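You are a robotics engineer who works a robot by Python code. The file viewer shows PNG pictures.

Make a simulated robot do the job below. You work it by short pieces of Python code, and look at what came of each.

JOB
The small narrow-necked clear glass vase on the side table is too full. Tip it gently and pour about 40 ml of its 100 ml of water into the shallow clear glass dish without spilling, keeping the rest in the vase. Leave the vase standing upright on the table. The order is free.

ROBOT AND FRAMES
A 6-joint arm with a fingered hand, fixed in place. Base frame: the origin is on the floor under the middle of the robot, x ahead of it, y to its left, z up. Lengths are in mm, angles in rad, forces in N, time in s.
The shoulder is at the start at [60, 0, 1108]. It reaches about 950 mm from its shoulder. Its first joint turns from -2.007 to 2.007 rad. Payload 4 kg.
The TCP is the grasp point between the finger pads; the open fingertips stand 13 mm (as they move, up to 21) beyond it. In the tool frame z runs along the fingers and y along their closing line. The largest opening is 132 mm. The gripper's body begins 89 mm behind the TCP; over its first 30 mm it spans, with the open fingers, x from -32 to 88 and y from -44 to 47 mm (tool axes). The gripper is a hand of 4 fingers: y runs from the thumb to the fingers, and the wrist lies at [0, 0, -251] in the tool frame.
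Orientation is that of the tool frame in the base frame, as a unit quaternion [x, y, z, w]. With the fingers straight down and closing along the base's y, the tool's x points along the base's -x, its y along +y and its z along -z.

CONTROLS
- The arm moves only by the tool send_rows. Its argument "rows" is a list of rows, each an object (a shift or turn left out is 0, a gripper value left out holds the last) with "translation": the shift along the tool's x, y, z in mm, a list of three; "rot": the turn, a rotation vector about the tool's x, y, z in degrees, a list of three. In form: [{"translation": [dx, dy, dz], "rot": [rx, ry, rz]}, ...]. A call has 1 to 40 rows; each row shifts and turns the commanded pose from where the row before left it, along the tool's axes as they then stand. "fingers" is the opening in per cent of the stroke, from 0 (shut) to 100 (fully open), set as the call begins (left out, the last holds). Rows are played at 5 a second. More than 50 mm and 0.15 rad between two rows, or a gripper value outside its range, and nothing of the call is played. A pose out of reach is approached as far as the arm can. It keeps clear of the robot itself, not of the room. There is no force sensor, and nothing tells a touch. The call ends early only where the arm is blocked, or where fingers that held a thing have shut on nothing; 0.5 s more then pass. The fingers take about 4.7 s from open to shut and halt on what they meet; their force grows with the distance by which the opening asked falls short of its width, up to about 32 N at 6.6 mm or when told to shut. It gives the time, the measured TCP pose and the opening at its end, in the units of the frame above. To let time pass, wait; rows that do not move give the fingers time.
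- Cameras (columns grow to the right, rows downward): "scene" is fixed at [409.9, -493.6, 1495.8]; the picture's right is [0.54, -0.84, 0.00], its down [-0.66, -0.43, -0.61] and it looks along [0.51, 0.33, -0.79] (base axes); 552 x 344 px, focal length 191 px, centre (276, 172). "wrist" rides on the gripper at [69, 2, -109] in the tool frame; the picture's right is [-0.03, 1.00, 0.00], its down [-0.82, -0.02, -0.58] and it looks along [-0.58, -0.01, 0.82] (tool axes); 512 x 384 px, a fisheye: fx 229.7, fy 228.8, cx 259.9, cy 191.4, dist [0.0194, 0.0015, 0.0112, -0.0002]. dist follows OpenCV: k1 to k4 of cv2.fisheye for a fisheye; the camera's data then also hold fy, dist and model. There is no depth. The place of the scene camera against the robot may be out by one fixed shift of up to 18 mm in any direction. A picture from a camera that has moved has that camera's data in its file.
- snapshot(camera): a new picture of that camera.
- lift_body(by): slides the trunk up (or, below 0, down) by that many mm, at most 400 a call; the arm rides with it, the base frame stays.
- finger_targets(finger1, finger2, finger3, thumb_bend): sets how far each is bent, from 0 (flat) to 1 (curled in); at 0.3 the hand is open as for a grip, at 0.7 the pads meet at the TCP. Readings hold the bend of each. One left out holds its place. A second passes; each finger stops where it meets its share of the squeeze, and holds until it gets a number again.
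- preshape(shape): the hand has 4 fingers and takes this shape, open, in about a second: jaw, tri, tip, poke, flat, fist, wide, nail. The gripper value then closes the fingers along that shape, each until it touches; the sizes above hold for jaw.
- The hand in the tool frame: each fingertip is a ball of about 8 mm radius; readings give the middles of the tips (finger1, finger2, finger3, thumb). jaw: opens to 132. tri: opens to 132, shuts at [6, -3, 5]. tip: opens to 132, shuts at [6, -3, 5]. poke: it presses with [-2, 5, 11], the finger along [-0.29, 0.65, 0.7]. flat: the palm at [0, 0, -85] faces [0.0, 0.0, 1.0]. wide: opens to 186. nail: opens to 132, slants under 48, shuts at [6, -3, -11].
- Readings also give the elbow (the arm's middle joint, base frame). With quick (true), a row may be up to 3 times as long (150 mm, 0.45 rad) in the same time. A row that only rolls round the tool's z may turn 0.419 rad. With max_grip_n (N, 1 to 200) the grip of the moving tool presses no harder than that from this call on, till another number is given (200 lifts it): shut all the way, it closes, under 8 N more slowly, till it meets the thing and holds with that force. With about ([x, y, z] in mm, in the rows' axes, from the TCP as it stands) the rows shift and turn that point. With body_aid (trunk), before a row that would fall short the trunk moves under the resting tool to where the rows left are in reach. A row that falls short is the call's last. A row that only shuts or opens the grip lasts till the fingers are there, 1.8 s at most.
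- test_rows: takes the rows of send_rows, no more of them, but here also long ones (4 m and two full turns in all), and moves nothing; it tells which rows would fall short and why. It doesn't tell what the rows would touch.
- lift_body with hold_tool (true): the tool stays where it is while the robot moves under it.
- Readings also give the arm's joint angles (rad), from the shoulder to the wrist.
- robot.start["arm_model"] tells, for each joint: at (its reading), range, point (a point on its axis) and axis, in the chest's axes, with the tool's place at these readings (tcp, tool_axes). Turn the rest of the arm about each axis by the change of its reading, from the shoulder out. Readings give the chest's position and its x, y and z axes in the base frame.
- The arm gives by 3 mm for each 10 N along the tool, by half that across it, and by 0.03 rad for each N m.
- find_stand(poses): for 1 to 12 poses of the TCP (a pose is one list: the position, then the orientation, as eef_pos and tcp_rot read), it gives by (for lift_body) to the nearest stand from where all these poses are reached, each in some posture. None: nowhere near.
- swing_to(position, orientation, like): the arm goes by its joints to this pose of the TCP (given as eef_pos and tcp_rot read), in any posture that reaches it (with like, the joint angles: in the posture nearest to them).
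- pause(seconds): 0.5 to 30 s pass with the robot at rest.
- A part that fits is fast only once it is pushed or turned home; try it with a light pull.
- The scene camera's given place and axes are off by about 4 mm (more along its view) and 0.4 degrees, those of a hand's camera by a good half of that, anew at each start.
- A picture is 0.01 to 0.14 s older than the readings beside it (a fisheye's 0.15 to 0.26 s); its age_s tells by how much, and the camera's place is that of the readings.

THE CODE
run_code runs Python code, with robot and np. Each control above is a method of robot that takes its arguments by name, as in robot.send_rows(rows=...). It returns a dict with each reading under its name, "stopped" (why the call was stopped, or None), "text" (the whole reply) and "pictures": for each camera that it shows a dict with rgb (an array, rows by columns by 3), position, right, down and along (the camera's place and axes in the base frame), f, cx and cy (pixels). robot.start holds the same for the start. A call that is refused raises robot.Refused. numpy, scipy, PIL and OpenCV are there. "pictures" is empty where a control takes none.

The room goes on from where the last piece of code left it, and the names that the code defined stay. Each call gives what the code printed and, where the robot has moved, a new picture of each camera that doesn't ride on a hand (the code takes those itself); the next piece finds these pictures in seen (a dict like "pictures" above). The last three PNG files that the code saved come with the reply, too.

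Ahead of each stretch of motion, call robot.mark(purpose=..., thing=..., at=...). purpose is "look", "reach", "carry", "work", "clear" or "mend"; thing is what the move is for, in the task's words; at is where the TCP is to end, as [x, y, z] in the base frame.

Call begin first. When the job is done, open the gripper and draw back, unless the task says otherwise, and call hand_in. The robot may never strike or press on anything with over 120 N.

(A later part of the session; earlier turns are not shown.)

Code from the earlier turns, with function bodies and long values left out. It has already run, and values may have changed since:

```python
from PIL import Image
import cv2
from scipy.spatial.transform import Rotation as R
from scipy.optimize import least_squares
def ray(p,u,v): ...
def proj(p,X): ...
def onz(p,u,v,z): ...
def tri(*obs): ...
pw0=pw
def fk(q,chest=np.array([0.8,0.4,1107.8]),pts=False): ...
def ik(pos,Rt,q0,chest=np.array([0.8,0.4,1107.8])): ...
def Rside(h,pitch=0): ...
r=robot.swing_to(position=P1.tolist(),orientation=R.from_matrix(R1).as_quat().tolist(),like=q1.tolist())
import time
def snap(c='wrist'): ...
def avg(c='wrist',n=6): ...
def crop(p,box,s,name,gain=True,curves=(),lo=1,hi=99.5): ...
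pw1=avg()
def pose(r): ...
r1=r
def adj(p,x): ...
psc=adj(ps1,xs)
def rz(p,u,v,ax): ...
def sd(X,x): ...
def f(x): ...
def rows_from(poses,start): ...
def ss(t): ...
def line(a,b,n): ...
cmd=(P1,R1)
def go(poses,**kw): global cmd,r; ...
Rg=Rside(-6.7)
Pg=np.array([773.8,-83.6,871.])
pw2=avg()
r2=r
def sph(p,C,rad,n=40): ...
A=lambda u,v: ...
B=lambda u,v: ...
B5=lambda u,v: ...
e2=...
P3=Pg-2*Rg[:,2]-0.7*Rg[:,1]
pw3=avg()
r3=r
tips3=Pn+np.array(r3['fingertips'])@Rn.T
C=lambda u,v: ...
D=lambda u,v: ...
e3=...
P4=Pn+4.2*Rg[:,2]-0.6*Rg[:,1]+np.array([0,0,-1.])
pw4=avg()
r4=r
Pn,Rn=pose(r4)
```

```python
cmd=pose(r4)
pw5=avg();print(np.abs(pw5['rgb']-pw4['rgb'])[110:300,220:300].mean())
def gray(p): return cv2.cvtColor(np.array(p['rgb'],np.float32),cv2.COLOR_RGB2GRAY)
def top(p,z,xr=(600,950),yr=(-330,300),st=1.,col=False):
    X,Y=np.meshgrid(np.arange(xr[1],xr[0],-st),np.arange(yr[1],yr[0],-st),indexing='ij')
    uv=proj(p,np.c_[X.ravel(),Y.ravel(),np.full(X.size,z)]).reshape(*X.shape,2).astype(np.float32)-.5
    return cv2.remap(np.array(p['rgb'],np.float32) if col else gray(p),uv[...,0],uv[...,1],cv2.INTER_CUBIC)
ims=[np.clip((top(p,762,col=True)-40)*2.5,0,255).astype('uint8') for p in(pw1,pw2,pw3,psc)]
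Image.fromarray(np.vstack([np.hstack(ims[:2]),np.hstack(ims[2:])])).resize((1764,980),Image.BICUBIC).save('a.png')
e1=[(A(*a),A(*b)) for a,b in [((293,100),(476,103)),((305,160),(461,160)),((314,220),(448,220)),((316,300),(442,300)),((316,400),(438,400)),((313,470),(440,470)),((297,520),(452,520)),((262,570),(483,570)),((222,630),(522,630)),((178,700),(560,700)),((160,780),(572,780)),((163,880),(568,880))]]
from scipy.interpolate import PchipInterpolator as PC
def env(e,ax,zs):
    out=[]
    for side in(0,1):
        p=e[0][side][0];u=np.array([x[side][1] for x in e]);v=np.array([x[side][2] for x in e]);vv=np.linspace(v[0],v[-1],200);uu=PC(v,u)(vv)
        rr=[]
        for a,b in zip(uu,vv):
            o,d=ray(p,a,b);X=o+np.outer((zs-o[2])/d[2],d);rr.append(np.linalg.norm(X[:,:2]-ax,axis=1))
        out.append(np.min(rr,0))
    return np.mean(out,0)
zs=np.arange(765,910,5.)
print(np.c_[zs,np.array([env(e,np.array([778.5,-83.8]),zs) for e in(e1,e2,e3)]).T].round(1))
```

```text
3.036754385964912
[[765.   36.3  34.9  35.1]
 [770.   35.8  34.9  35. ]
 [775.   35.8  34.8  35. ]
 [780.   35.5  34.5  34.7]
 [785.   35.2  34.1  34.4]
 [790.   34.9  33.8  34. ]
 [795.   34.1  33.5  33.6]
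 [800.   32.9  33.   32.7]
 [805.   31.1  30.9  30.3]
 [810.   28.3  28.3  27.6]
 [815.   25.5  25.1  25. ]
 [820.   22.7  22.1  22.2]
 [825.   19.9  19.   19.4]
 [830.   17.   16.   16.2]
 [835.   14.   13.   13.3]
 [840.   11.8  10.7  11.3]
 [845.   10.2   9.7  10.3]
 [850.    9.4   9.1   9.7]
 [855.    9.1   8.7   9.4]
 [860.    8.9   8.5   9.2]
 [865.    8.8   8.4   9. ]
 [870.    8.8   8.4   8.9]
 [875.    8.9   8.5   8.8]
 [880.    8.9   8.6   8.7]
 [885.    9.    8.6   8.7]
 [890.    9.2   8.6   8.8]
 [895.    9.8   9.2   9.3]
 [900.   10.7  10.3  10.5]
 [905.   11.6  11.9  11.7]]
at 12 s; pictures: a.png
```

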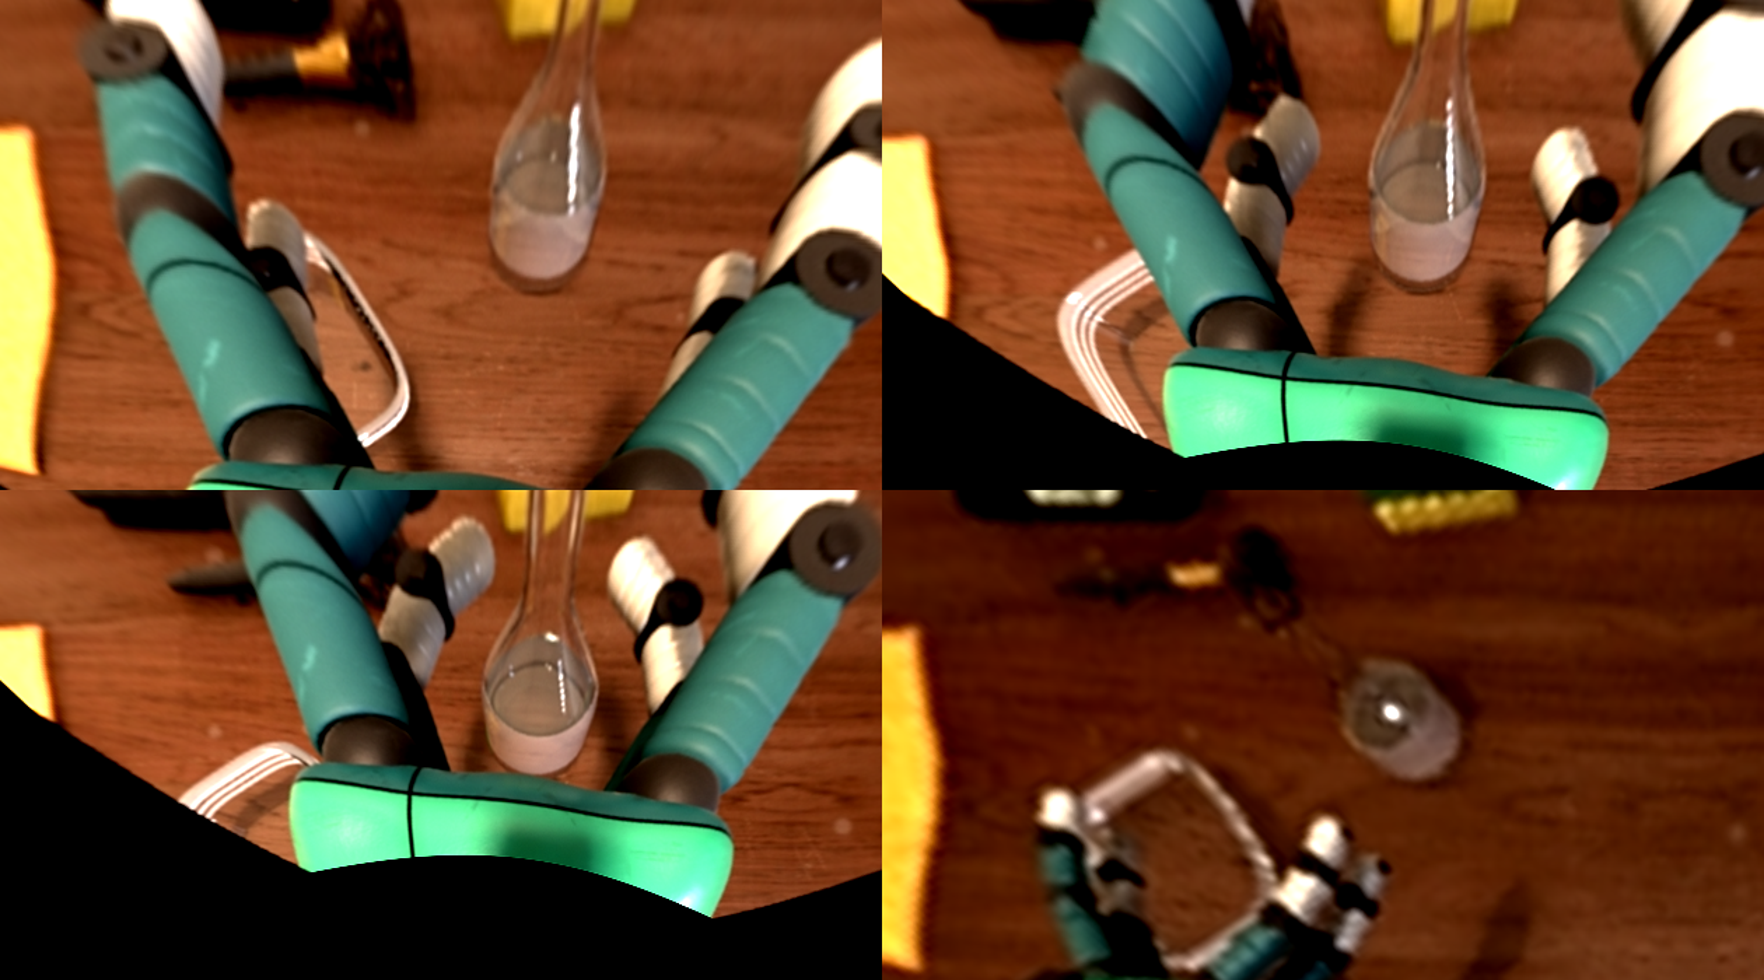

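```python
robot.mark(purpose='mend',thing='small narrow-necked clear glass vase',at=cmd[0].tolist())
go([cmd]*6,fingers=34)
time.sleep(1.0)
pw6=avg();r6=r;print(r['fingertips'],pw6['sd'])
crop(pw6,(0,0,512,384),3,'a.png',gain=False)
crop(pw6,(205,95,315,215),9,'b.png')
crop(pw6,(205,190,320,315),9,'c.png')
```

```text
t 13.5 stop None pos [775.6 -81.3 869.6] err [-0.2  0.   0. ] [-0.07  0.17 -0.24] open 44.9 q [0.113, 1.339, 0.0, 1.656, 0.0, -1.422, 1.569]
[[18.2, 30.6, 4.8], [-18.0, 30.7, 4.9], [-17.6, -30.6, 5.0], [18.1, -30.9, 5.2]] 3.7324224512829622
at 14 s; pictures: scene, a.png, b.png, c.png
```

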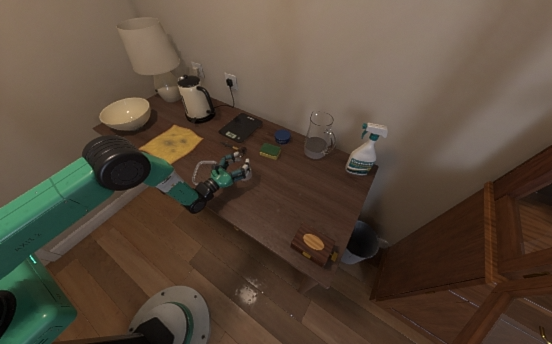

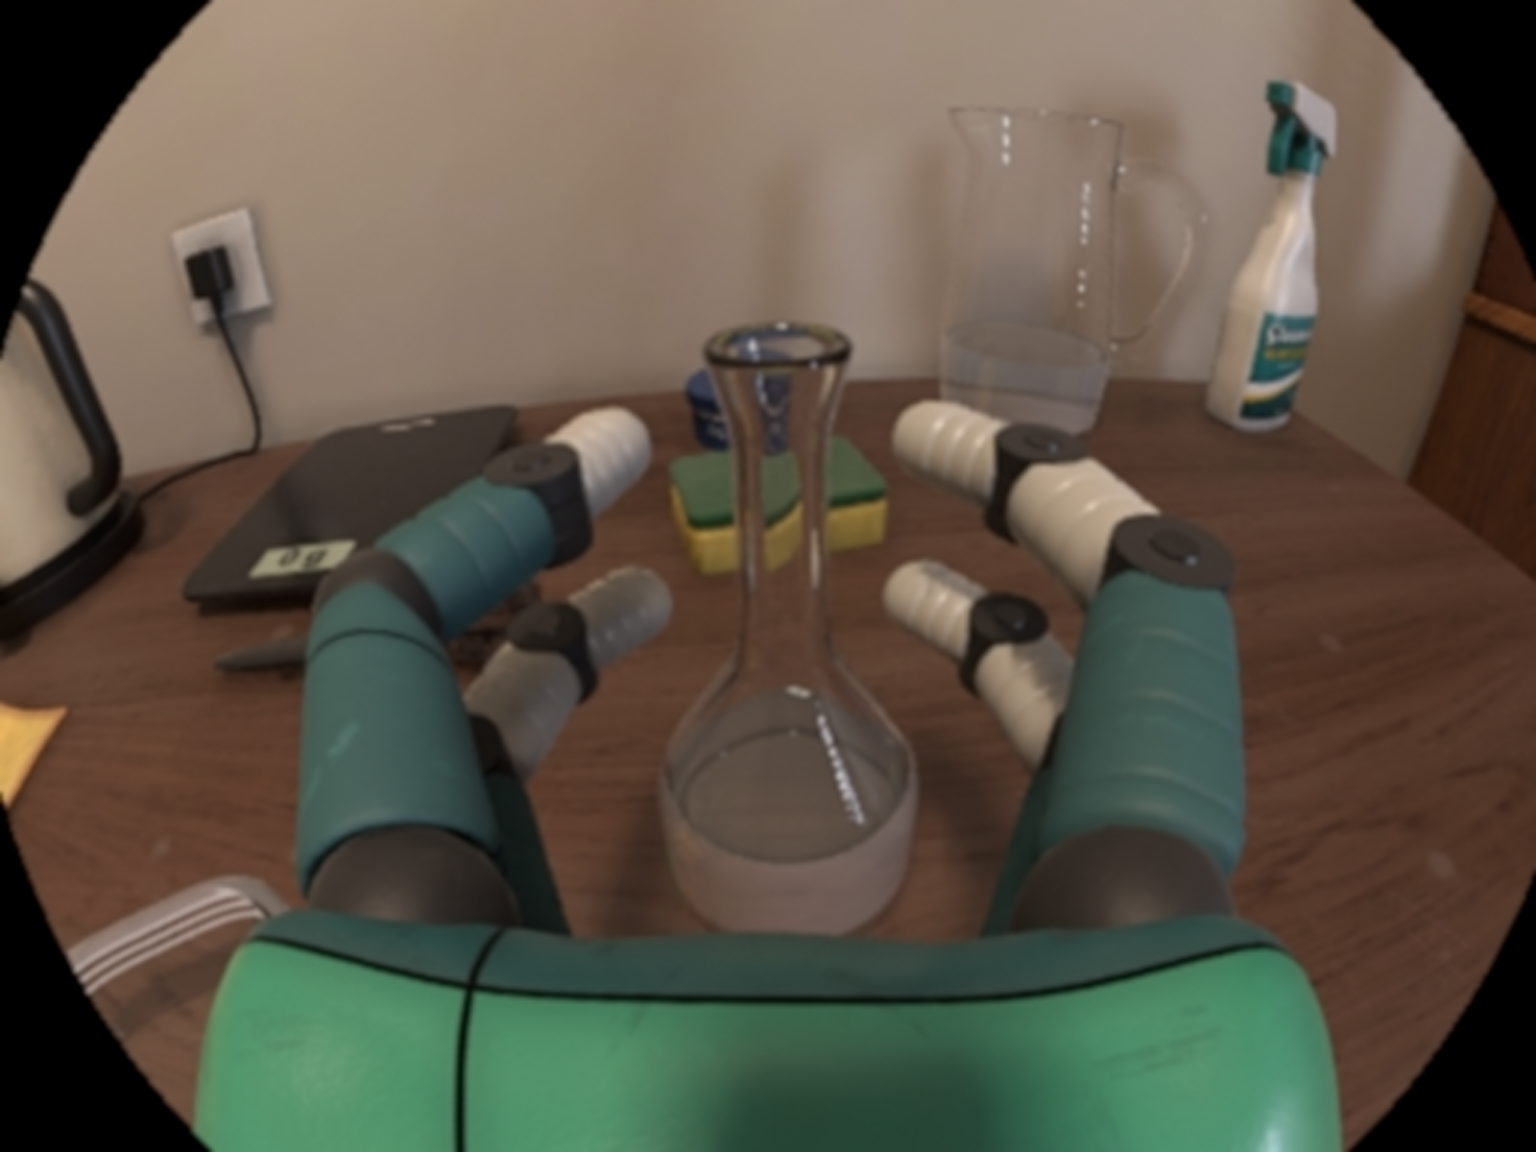

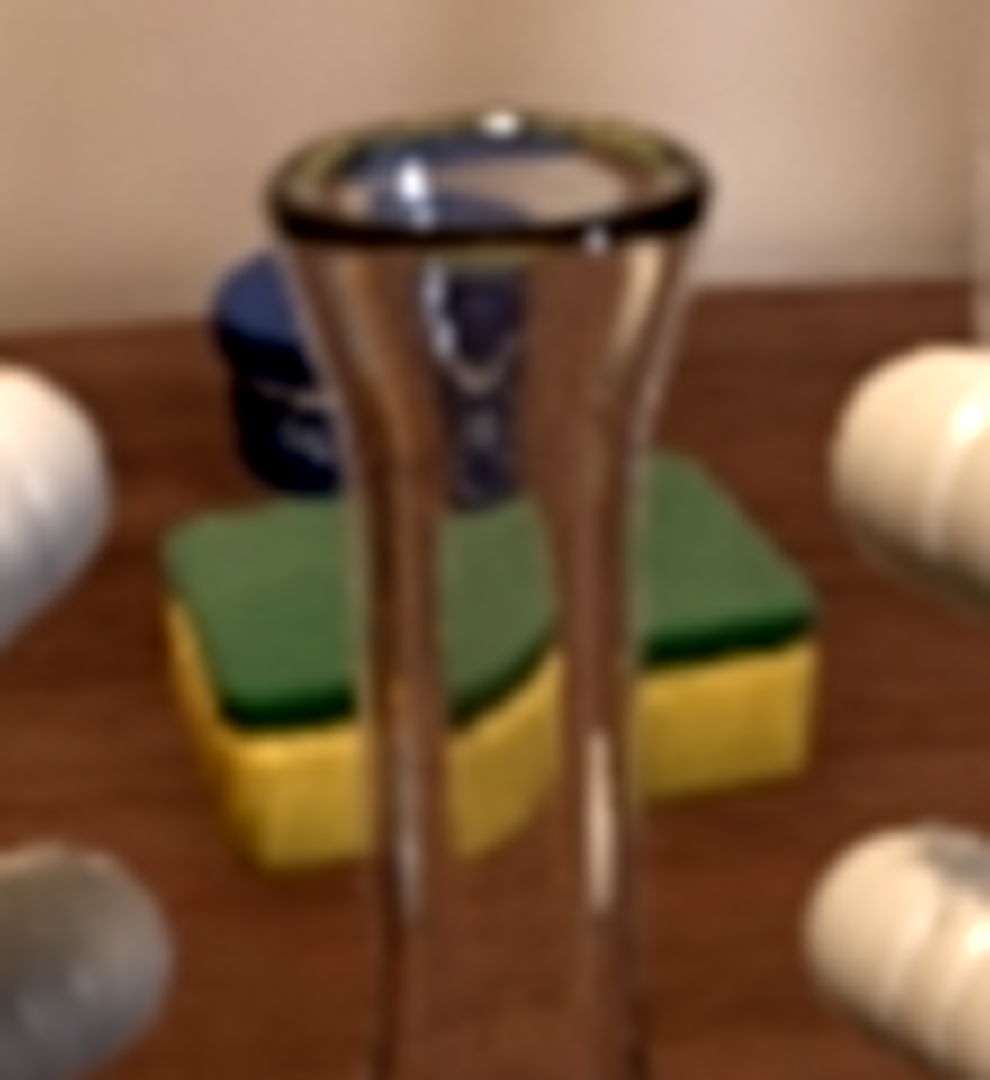

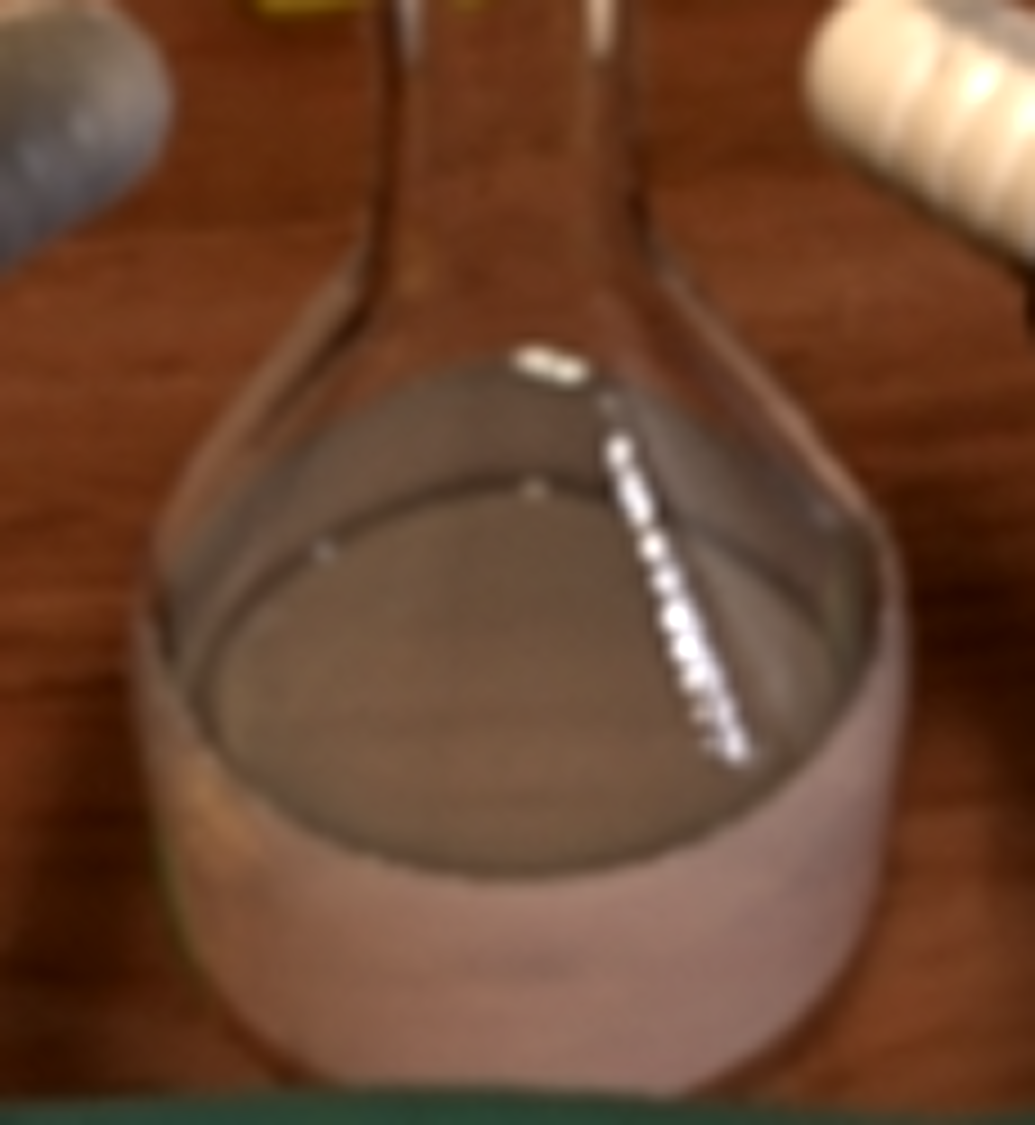

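```python
views=[pw1,pw2,pw3,pw6];reads=[r1,r2,r3,r6]
def woodmask(p):
    a=cv2.GaussianBlur(np.array(p['rgb'],np.float32),(0,0),1);Rr,G,Bb=a[...,0],a[...,1],a[...,2]
    m=(Rr>1.28*G)&(Rr<1.8*G)&(Rr>60)&(G<1.5*Bb)
    q=dict(p);q['rgb']=np.repeat(cv2.erode(m.astype('uint8'),np.ones((5,5)))[...,None],3,2).astype(float);return q
def match(pa,pb,z=760,xr=(600,1050),yr=(-520,280),h=22,sr=12,thr=.6):
    hp=lambda a:cv2.GaussianBlur(a,(0,0),1.2)-cv2.GaussianBlur(a,(0,0),6)
    Ta,Tb=[hp(top(p,z,xr,yr)) for p in(pa,pb)];M=(top(woodmask(pa),z,xr,yr)>.9)&(top(woodmask(pb),z,xr,yr)>.9);out=[]
    for i in range(h+sr,Ta.shape[0]-h-sr,16):
        for j in range(h+sr,Ta.shape[1]-h-sr,16):
            if M[i-h-4:i+h+5,j-h-4:j+h+5].mean()<.995:continue
            c=cv2.matchTemplate(Tb[i-h-sr:i+h+sr+1,j-h-sr:j+h+sr+1],Ta[i-h:i+h+1,j-h:j+h+1],cv2.TM_CCOEFF_NORMED)
            a,b=np.unravel_index(c.argmax(),c.shape)
            if c.max()<thr or min(a,b)<1 or max(a,b)>2*sr-1:continue
            da=.5*(c[a-1,b]-c[a+1,b])/(c[a-1,b]+c[a+1,b]-2*c[a,b]);db=.5*(c[a,b-1]-c[a,b+1])/(c[a,b-1]+c[a,b+1]-2*c[a,b])
            X=np.array([xr[1]-i,yr[1]-j,z]);Y=X-[a+da-sr,b+db-sr,0]
            out.append((proj(pa,X)[0],proj(pb,Y)[0],X,c.max()))
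    return out
ms={(i,j):match(views[i],views[j]) for i,j in[(0,1),(0,2),(1,2),(1,3),(0,3),(2,3)]}
print({k:len(v) for k,v in ms.items()})
for rr in reads:
    a,b=fk(rr['joint angles'],np.array(rr['chest position']));P,M=pose(rr);print((P-a).round(1),np.degrees(R.from_matrix(M@b.T).as_rotvec()).round(2))
def ba(views,ms):
    n=len(views)
    def f(x):
        vs=[adj(views[i],x[1+6*i:7+6*i]) for i in range(n)];res=[(x[1:].reshape(n,6)/[.5,.5,.5,.004,.004,.004]).ravel()]
        for (i,j),m in ms.items():
            for ua,ub,X,c in m: res.append((proj(vs[j],onz(vs[i],*ua,x[0]))[0]-ub)/.5)
        return np.concatenate(res)
    s=least_squares(f,np.r_[760,np.zeros(6*n)],loss='soft_l1',x_scale=np.r_[1,np.tile([1,1,1,.004,.004,.004],n)])
    print('table',s.x[0],'+-',np.sqrt(np.linalg.inv(s.jac.T@s.jac)[0,0]),'rms',np.median(np.abs(s.fun))*.5);print(s.x[1:].reshape(n,6).round(4))
    return s.x[0],[adj(views[i],s.x[1+6*i:7+6*i]) for i in range(n)]
ms={k:v[::max(1,len(v)//40)] for k,v in ms.items()}
zt,va=ba(views,ms)
```

```text
{(0, 1): 104, (0, 2): 88, (1, 2): 106, (1, 3): 103, (0, 3): 85, (2, 3): 173}
[-1.4  0.2  0.7] [-0.01  0.08  0.07]
[-0.8 -0.5  0.6] [-0.07 -0.02  0.  ]
[-1.7  0.8  0.7] [ 0.11 -0.09 -0.06]
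[-0.7 -0.4  0.7] [-0.07  0.03 -0.17]
table 756.1378674300021 +- 1.4251092569589003 rms 0.09383293279202576
[[ 2.748e-01  2.732e-01 -6.950e-02 -5.800e-03  4.800e-03  2.800e-03]
 [-8.202e-01  2.106e-01  7.276e-01  7.000e-04  7.000e-04  7.000e-04]
 [-1.370e-02 -1.360e-01  9.330e-02 -4.000e-04  1.400e-03 -9.000e-04]
 [ 2.178e-01 -3.801e-01 -8.817e-01 -2.000e-04 -7.000e-04  9.000e-04]]
at 14 s; pictures: none, as the robot has not moved
```

```python
def tpose(rr):
    a,b=fk(rr['joint angles'],np.array([0.8,0.35,rr['chest position'][2]]));return a+[-1.1,0,.7],b
cs=[]
for p_,rr in[(pw0,robot.start),(pw1,r1),(pw2,r2),(pw3,r3),(pw4,r4),(pw6,r6)]:
    P,M=tpose(rr);Cm=M.T@np.c_[p_['right'],p_['down'],p_['along']];cs.append((M.T@(p_['position']-P),R.from_matrix(Cm)));print(cs[-1][0].round(1),Cm[:,0].round(4),Cm[:,2].round(4))
cP=np.median([c[0] for c in cs],0);cR=R.from_rotvec(np.median([c[1].as_rotvec() for c in cs],0)).as_matrix()
def cam(p,rr,m=np.zeros(6)):
    P,M=tpose(rr);q=dict(p);Cm=M@R.from_rotvec(m[3:]).as_matrix()@cR;q['position']=P+M@(cP+m[:3]);q['right'],q['down'],q['along']=Cm.T;return q
def ba2(views,reads,ms):
    n=len(views)
    def V(x): return [adj(cam(views[i],reads[i],np.r_[0,0,0,x[1:4]]),x[4+6*i:10+6*i]) for i in range(n)]
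    def f(x):
        vs=V(x);res=[x[1:4]/.003,(x[4:].reshape(n,6)/[.4,.4,.3,.001,.001,.001]).ravel()]
        for (i,j),m in ms.items():
            for ua,ub,X,c in m: res.append((proj(vs[j],onz(vs[i],*ua,x[0]))[0]-ub)/.5)
        return np.concatenate(res)
    s=least_squares(f,np.r_[760,np.zeros(3+6*n)],loss='soft_l1',x_scale=np.r_[1,.004,.004,.004,np.tile([1,1,1,.004,.004,.004],n)])
    print('table',s.x[:4],'+-',np.sqrt(np.linalg.inv(s.jac.T@s.jac)[0,0]),'rms',np.median(np.abs(s.fun))*.5);print(s.x[4:].reshape(n,6).round(4))
    return s.x,V(s.x)
np.set_printoptions(suppress=True)
xb,va=ba2(views,reads,ms)
sub=lambda o:(va[[id(v) for v in views].index(id(o[0]))],o[1],o[2])
T=lambda *o:tri(*[sub(x) for x in o])
print('lip',T(A(385,103),B5(294,233),C(453,181)))
print('front',T(A(368,825),B(470,685),D(503,838)))
print('wbot',T(A(365,1003),B(480,978),D(510,1072)))
print('base',onz(*sub(B(482,1045)),xb[0]),onz(*sub(A(365,1048)),xb[0]))
```

```text
[  68.9    0.6 -109. ] [-0.0252  0.9997  0.001 ] [-0.5779 -0.0152  0.8159]
[  69.1    3.  -108.3] [-2.650e-02  9.996e-01  7.000e-04] [-0.5788 -0.0159  0.8153]
[  69.3    2.1 -108.9] [-0.0251  0.9998  0.001 ] [-0.5768 -0.0153  0.8167]
[  69.1    2.3 -108.3] [-2.580e-02  9.997e-01  1.000e-04] [-0.5765 -0.0149  0.817 ]
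[  70.3    2.1 -107.7] [-0.0247  0.9997 -0.0036] [-0.5779 -0.0113  0.8161]
[  70.3    2.2 -107.9] [-0.0249  0.9997 -0.0038] [-0.5781 -0.0111  0.8159]
table [757.24619048   0.0006204    0.00031835  -0.00629049] +- 1.398355140337812 rms 0.09996061866286254
[[ 0.211   0.1107 -0.048  -0.0029  0.0055  0.0013]
 [-1.085   0.6507  0.5592  0.0008 -0.0004  0.0008]
 [-0.0726 -0.119  -0.1767  0.0002 -0.     -0.0003]
 [ 0.3422 -0.6031 -0.0662 -0.0001 -0.0008 -0.0019]]
lip (array([776.2, -83.8, 907. ]), [np.float64(0.7), np.float64(0.7), np.float64(1.1)])
front (array([747.6, -80.6, 804.6]), [np.float64(1.0), np.float64(1.1), np.float64(0.2)])
wbot (array([745.5, -80.7, 767.3]), [np.float64(0.9), np.float64(1.2), np.float64(0.4)])
base [744.5491796  -81.95216031 757.24619048] [744.78888671 -80.05613299 757.24619048]
at 14 s; pictures: none, as the robot has not moved
```

```python
Pn,Rn=tpose(r6)
axv=(Pn+2.5*Rn[:,2]+1.3*Rn[:,1])[:2];print(axv,cmd[0],Pn)
Rb=Rside(-6.6,33);fw=Rside(-6.6)[:,2]
Pb=np.r_[axv,789.]-3*fw
cmd=(Pn,Rn)
path=line(cmd,(Pb,Rb),15)
print(robot.test_rows(rows=rows_from(path,cmd))['text'])
robot.mark(purpose='mend',thing='small narrow-necked clear glass vase',at=Pb.tolist())
go(path,fingers=68)
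time.sleep(.5)
pw7=avg();r7=r;print(r['fingertips'],pw7['sd'],r['chest position'],tpose(r7)[0])
crop(pw7,(0,0,512,384),3,'a.png',gain=False)
crop(pw7,(150,60,370,260),5,'b.png')
ps7=snap('scene');crop(ps7,(170,130,280,210),10,'c.png')
```

```text
[777.53142256 -82.47568871] [775.8 -81.3 869.6] [775.19398408 -80.90204019 869.58752292]
every row is in reach
fingertips at the last pose, as now bent (base frame): [[785.0, -116.0, 802.0], [766.0, -113.0, 772.0], [773.0, -52.0, 772.0], [792.0, -54.0, 802.0]]
t 16.8 stop None pos [775.4 -83.2 789. ] err [ 0.8 -1.1  0. ] [-0.31 -0.17  0.18] open 89.2 q [0.115, 1.241, 0.0, 1.588, 0.002, -0.684, 1.564]
[[18.6, 52.9, 5.6], [-17.5, 52.4, 6.1], [-18.8, -52.5, 5.4], [17.6, -53.2, 6.4]] 2.752929778746334 [0.8, 0.4, 1107.8] [774.61757093 -82.59937184 788.65518923]
at 17 s; pictures: scene, a.png, b.png, c.png
```

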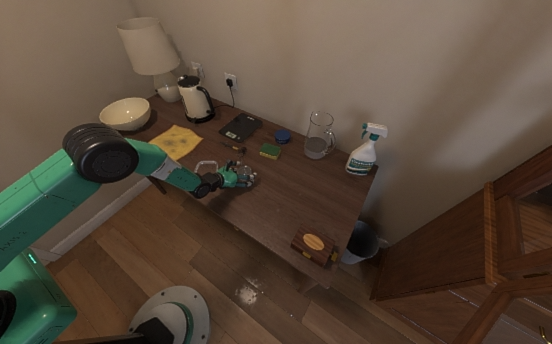

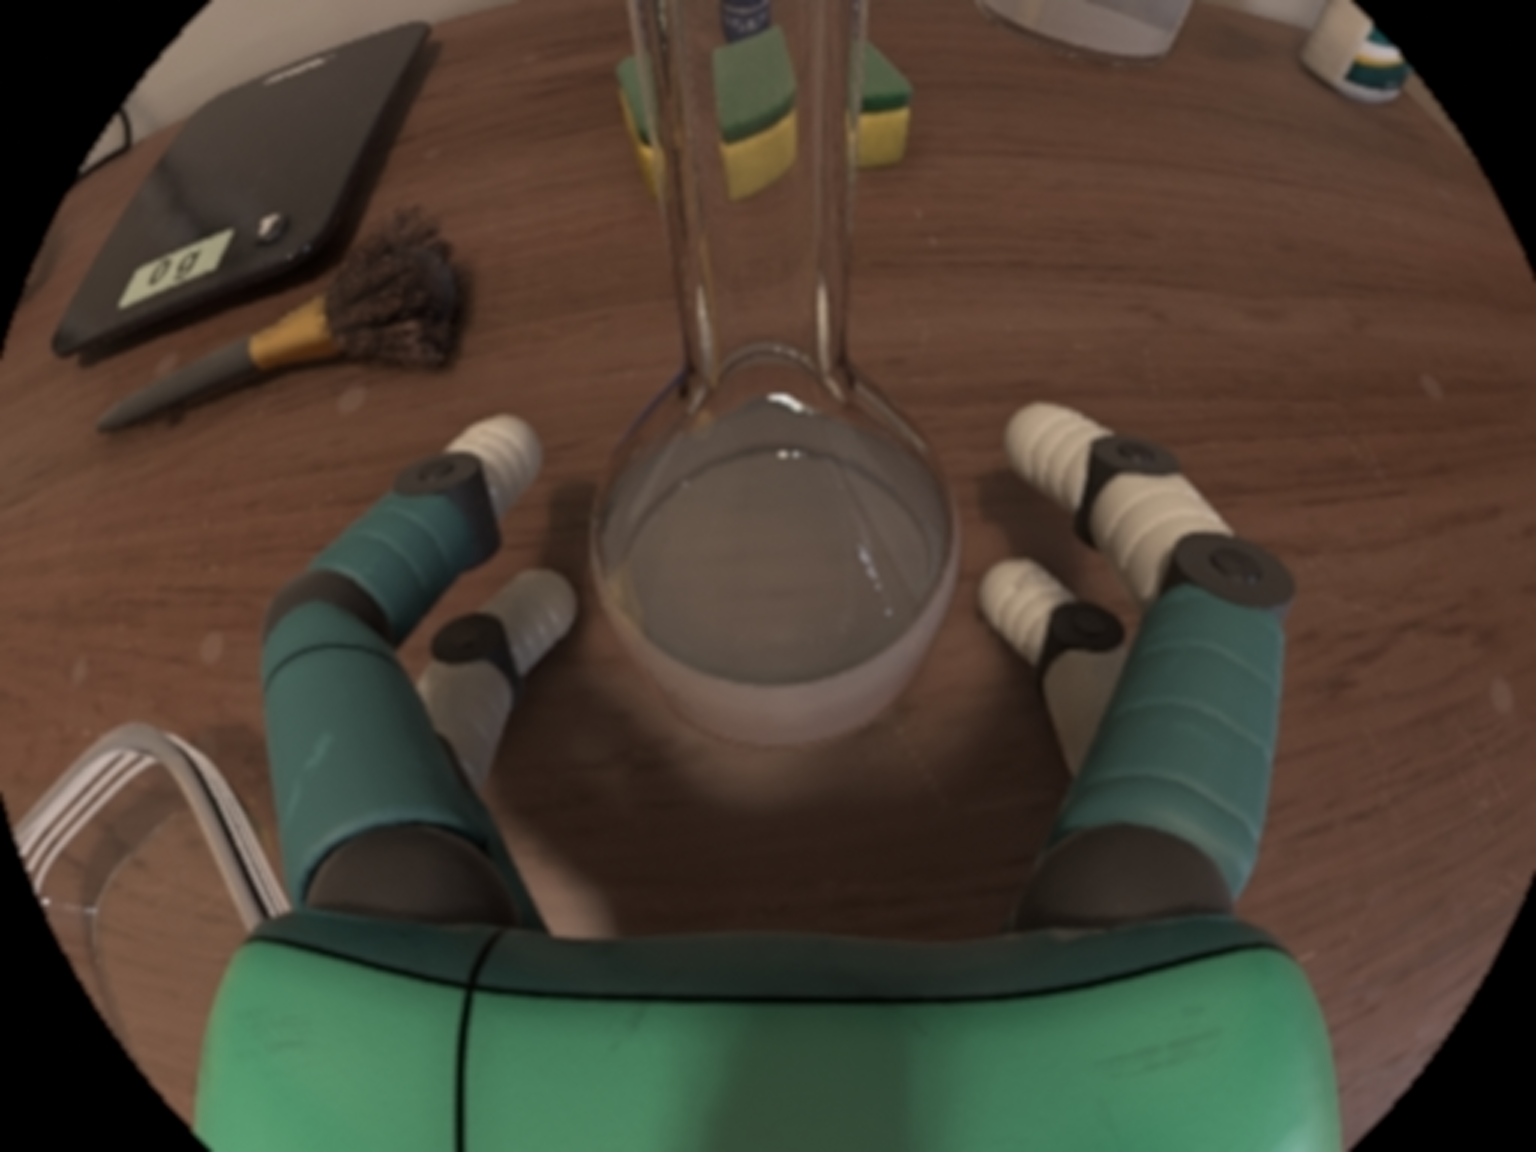

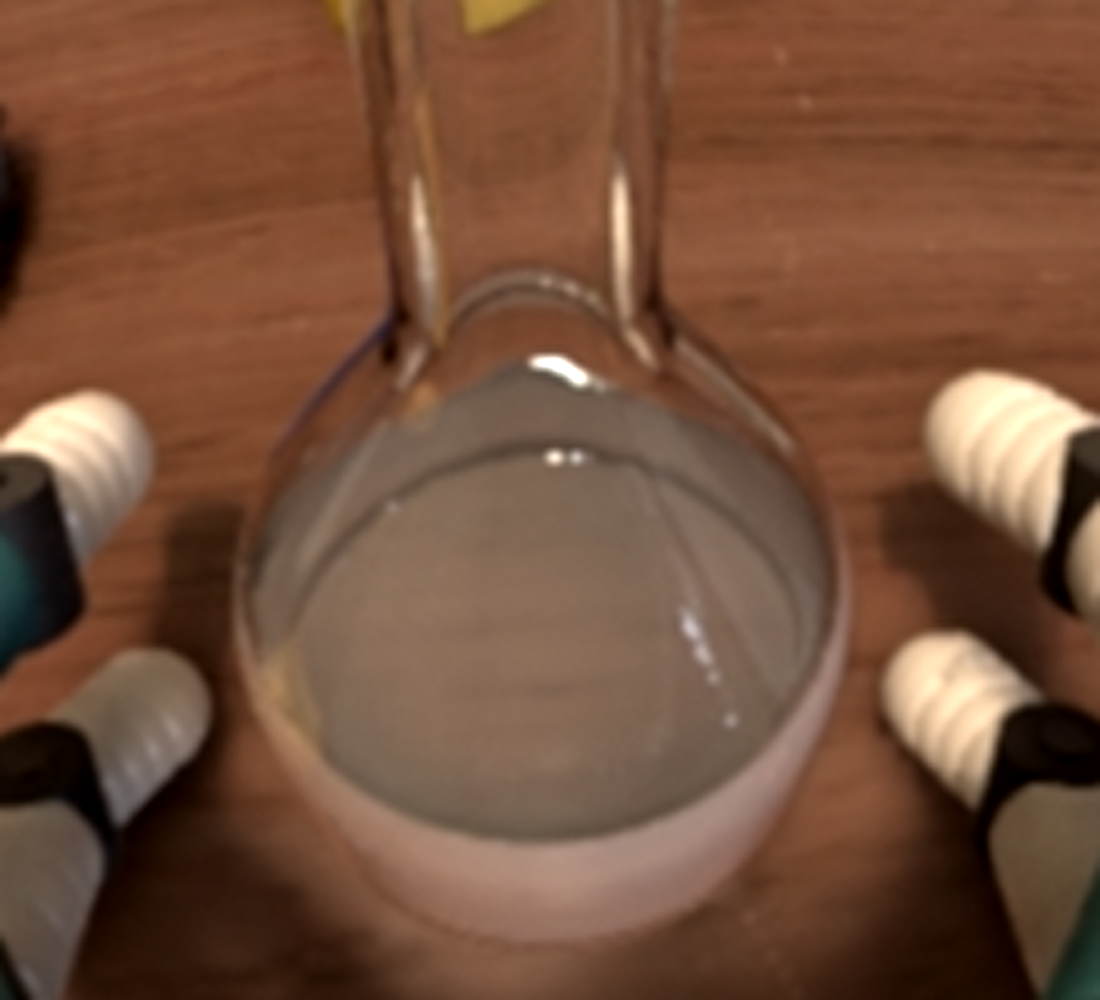

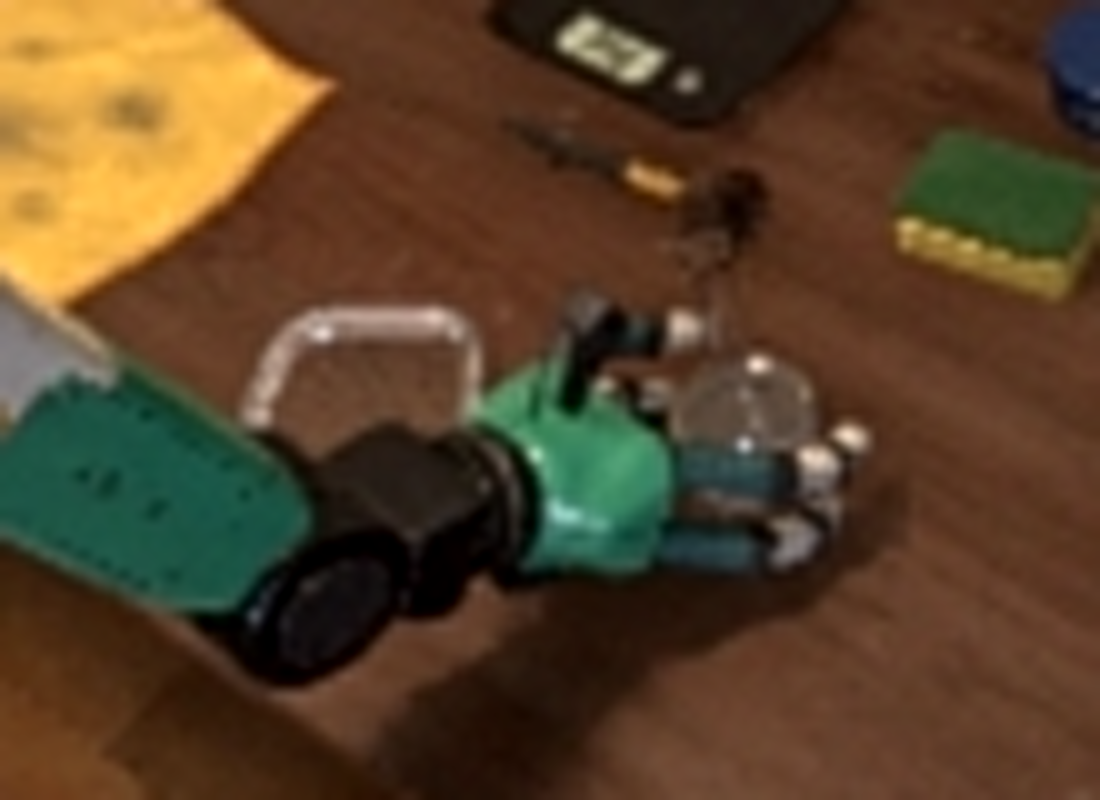

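```python
views=[pw1,pw2,pw3,pw6,pw7];reads=[r1,r2,r3,r6,r7]
for i in range(4):
    m=match(views[i],pw7,z=758);ms[(i,4)]=m[::max(1,len(m)//30)]
xb,va=ba2(views,reads,ms)
E=lambda u,v:(pw7,150+u/5,60+v/5)
F=lambda u,v:(pw7,u/3,v/3)
print('front',T(A(368,825),B(470,685),D(503,838),E(545,843)))
print('wbot',T(A(365,1003),B(480,978),D(510,1072),E(545,940)))
e7=[(F(627,5),F(871,5)),(F(648,110),F(862,110)),(E(350,0),E(680,0)),(E(368,150),E(668,150)),(E(388,300),E(668,300)),(E(312,400),E(765,400)),(E(252,500),E(832,500)),(E(233,600),E(852,600)),(E(256,700),E(830,700)),(E(308,800),E(785,800))]
zs=np.arange(770,895,5.)
for x_ in(776,778,780):
    a_=np.array([x_,-83.3]);print(x_)
    for e in(e1,e2,e3,e7):
        print(env([(sub(a),sub(b)) for a,b in e],a_,zs).round(1).tolist())
Pn,Rn=tpose(r7)
for a,b in e7:
    o,d=ray(cam(pw7,r7),(a[1]+b[1])/2,a[2]);X=o+d*(778-o[0])/d[0];print((Rn.T@(X-Pn)).round(1),end=' ')
```

```text
table [756.43354411   0.00422785  -0.00318256  -0.00421434] +- 1.3474912575155968 rms 0.09873874105659297
[[ 0.2778  0.1198 -0.08   -0.0044  0.0068  0.0024]
 [-1.2659  1.2028  0.4721  0.0002  0.0002  0.0009]
 [-0.3901  0.0688 -0.4438  0.0005  0.0004  0.    ]
 [ 0.0563 -0.3264 -0.3292  0.     -0.0003 -0.0019]
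 [ 1.1213 -0.4873  1.5359 -0.0001 -0.0041 -0.0004]]
front (array([745.6, -79.4, 805.2]), [np.float64(1.1), np.float64(0.9), np.float64(0.3), np.float64(0.2)])
wbot (array([741.8, -78.9, 770.3]), [np.float64(0.9), np.float64(1.3), np.float64(1.0), np.float64(0.8)])
776
[35.7, 35.6, 35.3, 35.0, 34.6, 33.8, 32.5, 30.6, 27.8, 25.1, 22.3, 19.5, 16.5, 13.6, 11.5, 10.0, 9.3, 9.0, 8.8, 8.8, 8.8, 8.8, 8.8, 9.0, 9.2]
[34.7, 34.6, 34.3, 34.0, 33.6, 33.3, 32.9, 31.0, 28.5, 25.3, 22.3, 19.2, 16.2, 13.2, 10.8, 9.7, 9.0, 8.7, 8.5, 8.4, 8.3, 8.4, 8.5, 8.5, 8.6]
[34.6, 34.6, 34.4, 34.0, 33.7, 33.2, 32.5, 30.4, 27.7, 25.1, 22.3, 19.6, 16.4, 13.5, 11.3, 10.2, 9.6, 9.3, 9.1, 8.9, 8.7, 8.6, 8.6, 8.5, 8.7]
[34.7, 34.4, 34.2, 34.0, 33.7, 33.2, 32.4, 30.1, 27.2, 24.1, 21.0, 17.9, 15.0, 12.5, 10.7, 9.8, 9.5, 9.2, 9.0, 8.9, 8.8, 8.7, 8.7, 8.8, 11.7]
778
[35.9, 35.8, 35.5, 35.2, 34.7, 33.7, 32.3, 30.1, 27.2, 24.5, 21.7, 18.8, 15.9, 13.1, 11.2, 9.8, 9.3, 9.0, 8.9, 8.8, 8.8, 8.9, 8.9, 9.1, 9.3]
[35.1, 34.9, 34.6, 34.2, 33.9, 33.6, 32.9, 30.6, 27.9, 24.7, 21.6, 18.5, 15.6, 12.7, 10.6, 9.7, 9.0, 8.7, 8.5, 8.4, 8.4, 8.5, 8.6, 8.6, 8.7]
[35.2, 35.1, 34.8, 34.4, 34.0, 33.6, 32.1, 29.7, 27.0, 24.3, 21.5, 18.6, 15.5, 12.8, 11.1, 10.2, 9.6, 9.4, 9.2, 9.0, 8.9, 8.8, 8.7, 8.7, 8.9]
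[35.7, 35.5, 35.3, 35.0, 34.5, 33.9, 31.8, 29.1, 26.0, 22.9, 19.7, 16.8, 14.1, 11.9, 10.5, 10.0, 9.7, 9.5, 9.3, 9.2, 9.1, 9.0, 9.0, 9.1, 13.2]
780
[36.2, 36.0, 35.7, 35.4, 34.8, 33.6, 32.0, 29.4, 26.6, 23.9, 21.1, 18.2, 15.2, 12.6, 10.9, 9.7, 9.3, 9.1, 8.9, 8.9, 8.9, 8.9, 9.0, 9.2, 9.5]
[35.4, 35.2, 34.9, 34.5, 34.2, 33.8, 32.5, 30.2, 27.2, 24.1, 21.0, 17.9, 15.0, 12.2, 10.5, 9.6, 9.1, 8.8, 8.6, 8.5, 8.5, 8.7, 8.7, 8.7, 8.8]
[35.8, 35.6, 35.2, 34.8, 34.4, 33.7, 31.6, 28.9, 26.3, 23.5, 20.8, 17.7, 14.7, 12.2, 10.9, 10.1, 9.7, 9.5, 9.3, 9.1, 9.0, 8.9, 8.9, 8.9, 9.1]
[36.8, 36.6, 36.3, 35.8, 35.2, 33.6, 30.9, 27.9, 24.8, 21.6, 18.6, 15.7, 13.3, 11.5, 10.6, 10.2, 10.0, 9.8, 9.6, 9.5, 9.4, 9.3, 9.4, 9.5, 14.9]
[ 81.4   0.1 -48.7] [ 72.8   0.1 -43.1] [ 66.1   0.1 -38.8] [ 55.9  -0.2 -32.2] [ 42.7  -0.1 -23.6] [ 31.3   0.3 -16.2] [16.6  0.1 -6.7] [-3.5 -0.5  6.2] [-32.8  -1.4  25.1] [-81.3  -2.2  56.4]
at 17 s; pictures: none, as the robot has not moved
```

```python
Pb2=Pb-2.5*fw+np.array([0,0,-1.5])
robot.mark(purpose='reach',thing='small narrow-necked clear glass vase',at=Pb2.tolist())
go(line(cmd,(Pb2,Rb),1)+[(Pb2,Rb)]*7,fingers=0,max_grip_n=20)
time.sleep(.5)
pw8=avg();r8=r;print(r['fingertips'],r['bend'],pw8['sd'],tpose(r8)[0])
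crop(pw8,(0,0,512,384),3,'a.png',gain=False)
crop(pw8,(150,60,370,260),5,'b.png')
```

```text
t 18.9 stop None pos [773.5 -83.  786.6] err [ 1.4 -1.2 -0.9] [-0.25 -0.17  0.08] open 57.5 q [0.115, 1.243, 0.0, 1.597, 0.0, -0.695, 1.567]
[[17.9, 29.9, 4.4], [-18.5, 34.2, 5.7], [-18.5, -39.2, 5.2], [18.4, -36.7, 5.6]] [0.57, 0.54, 0.51, 0.51] 2.7974036632674566 [771.83085449 -81.95772332 786.50422707]
at 19 s; pictures: scene, a.png, b.png
```

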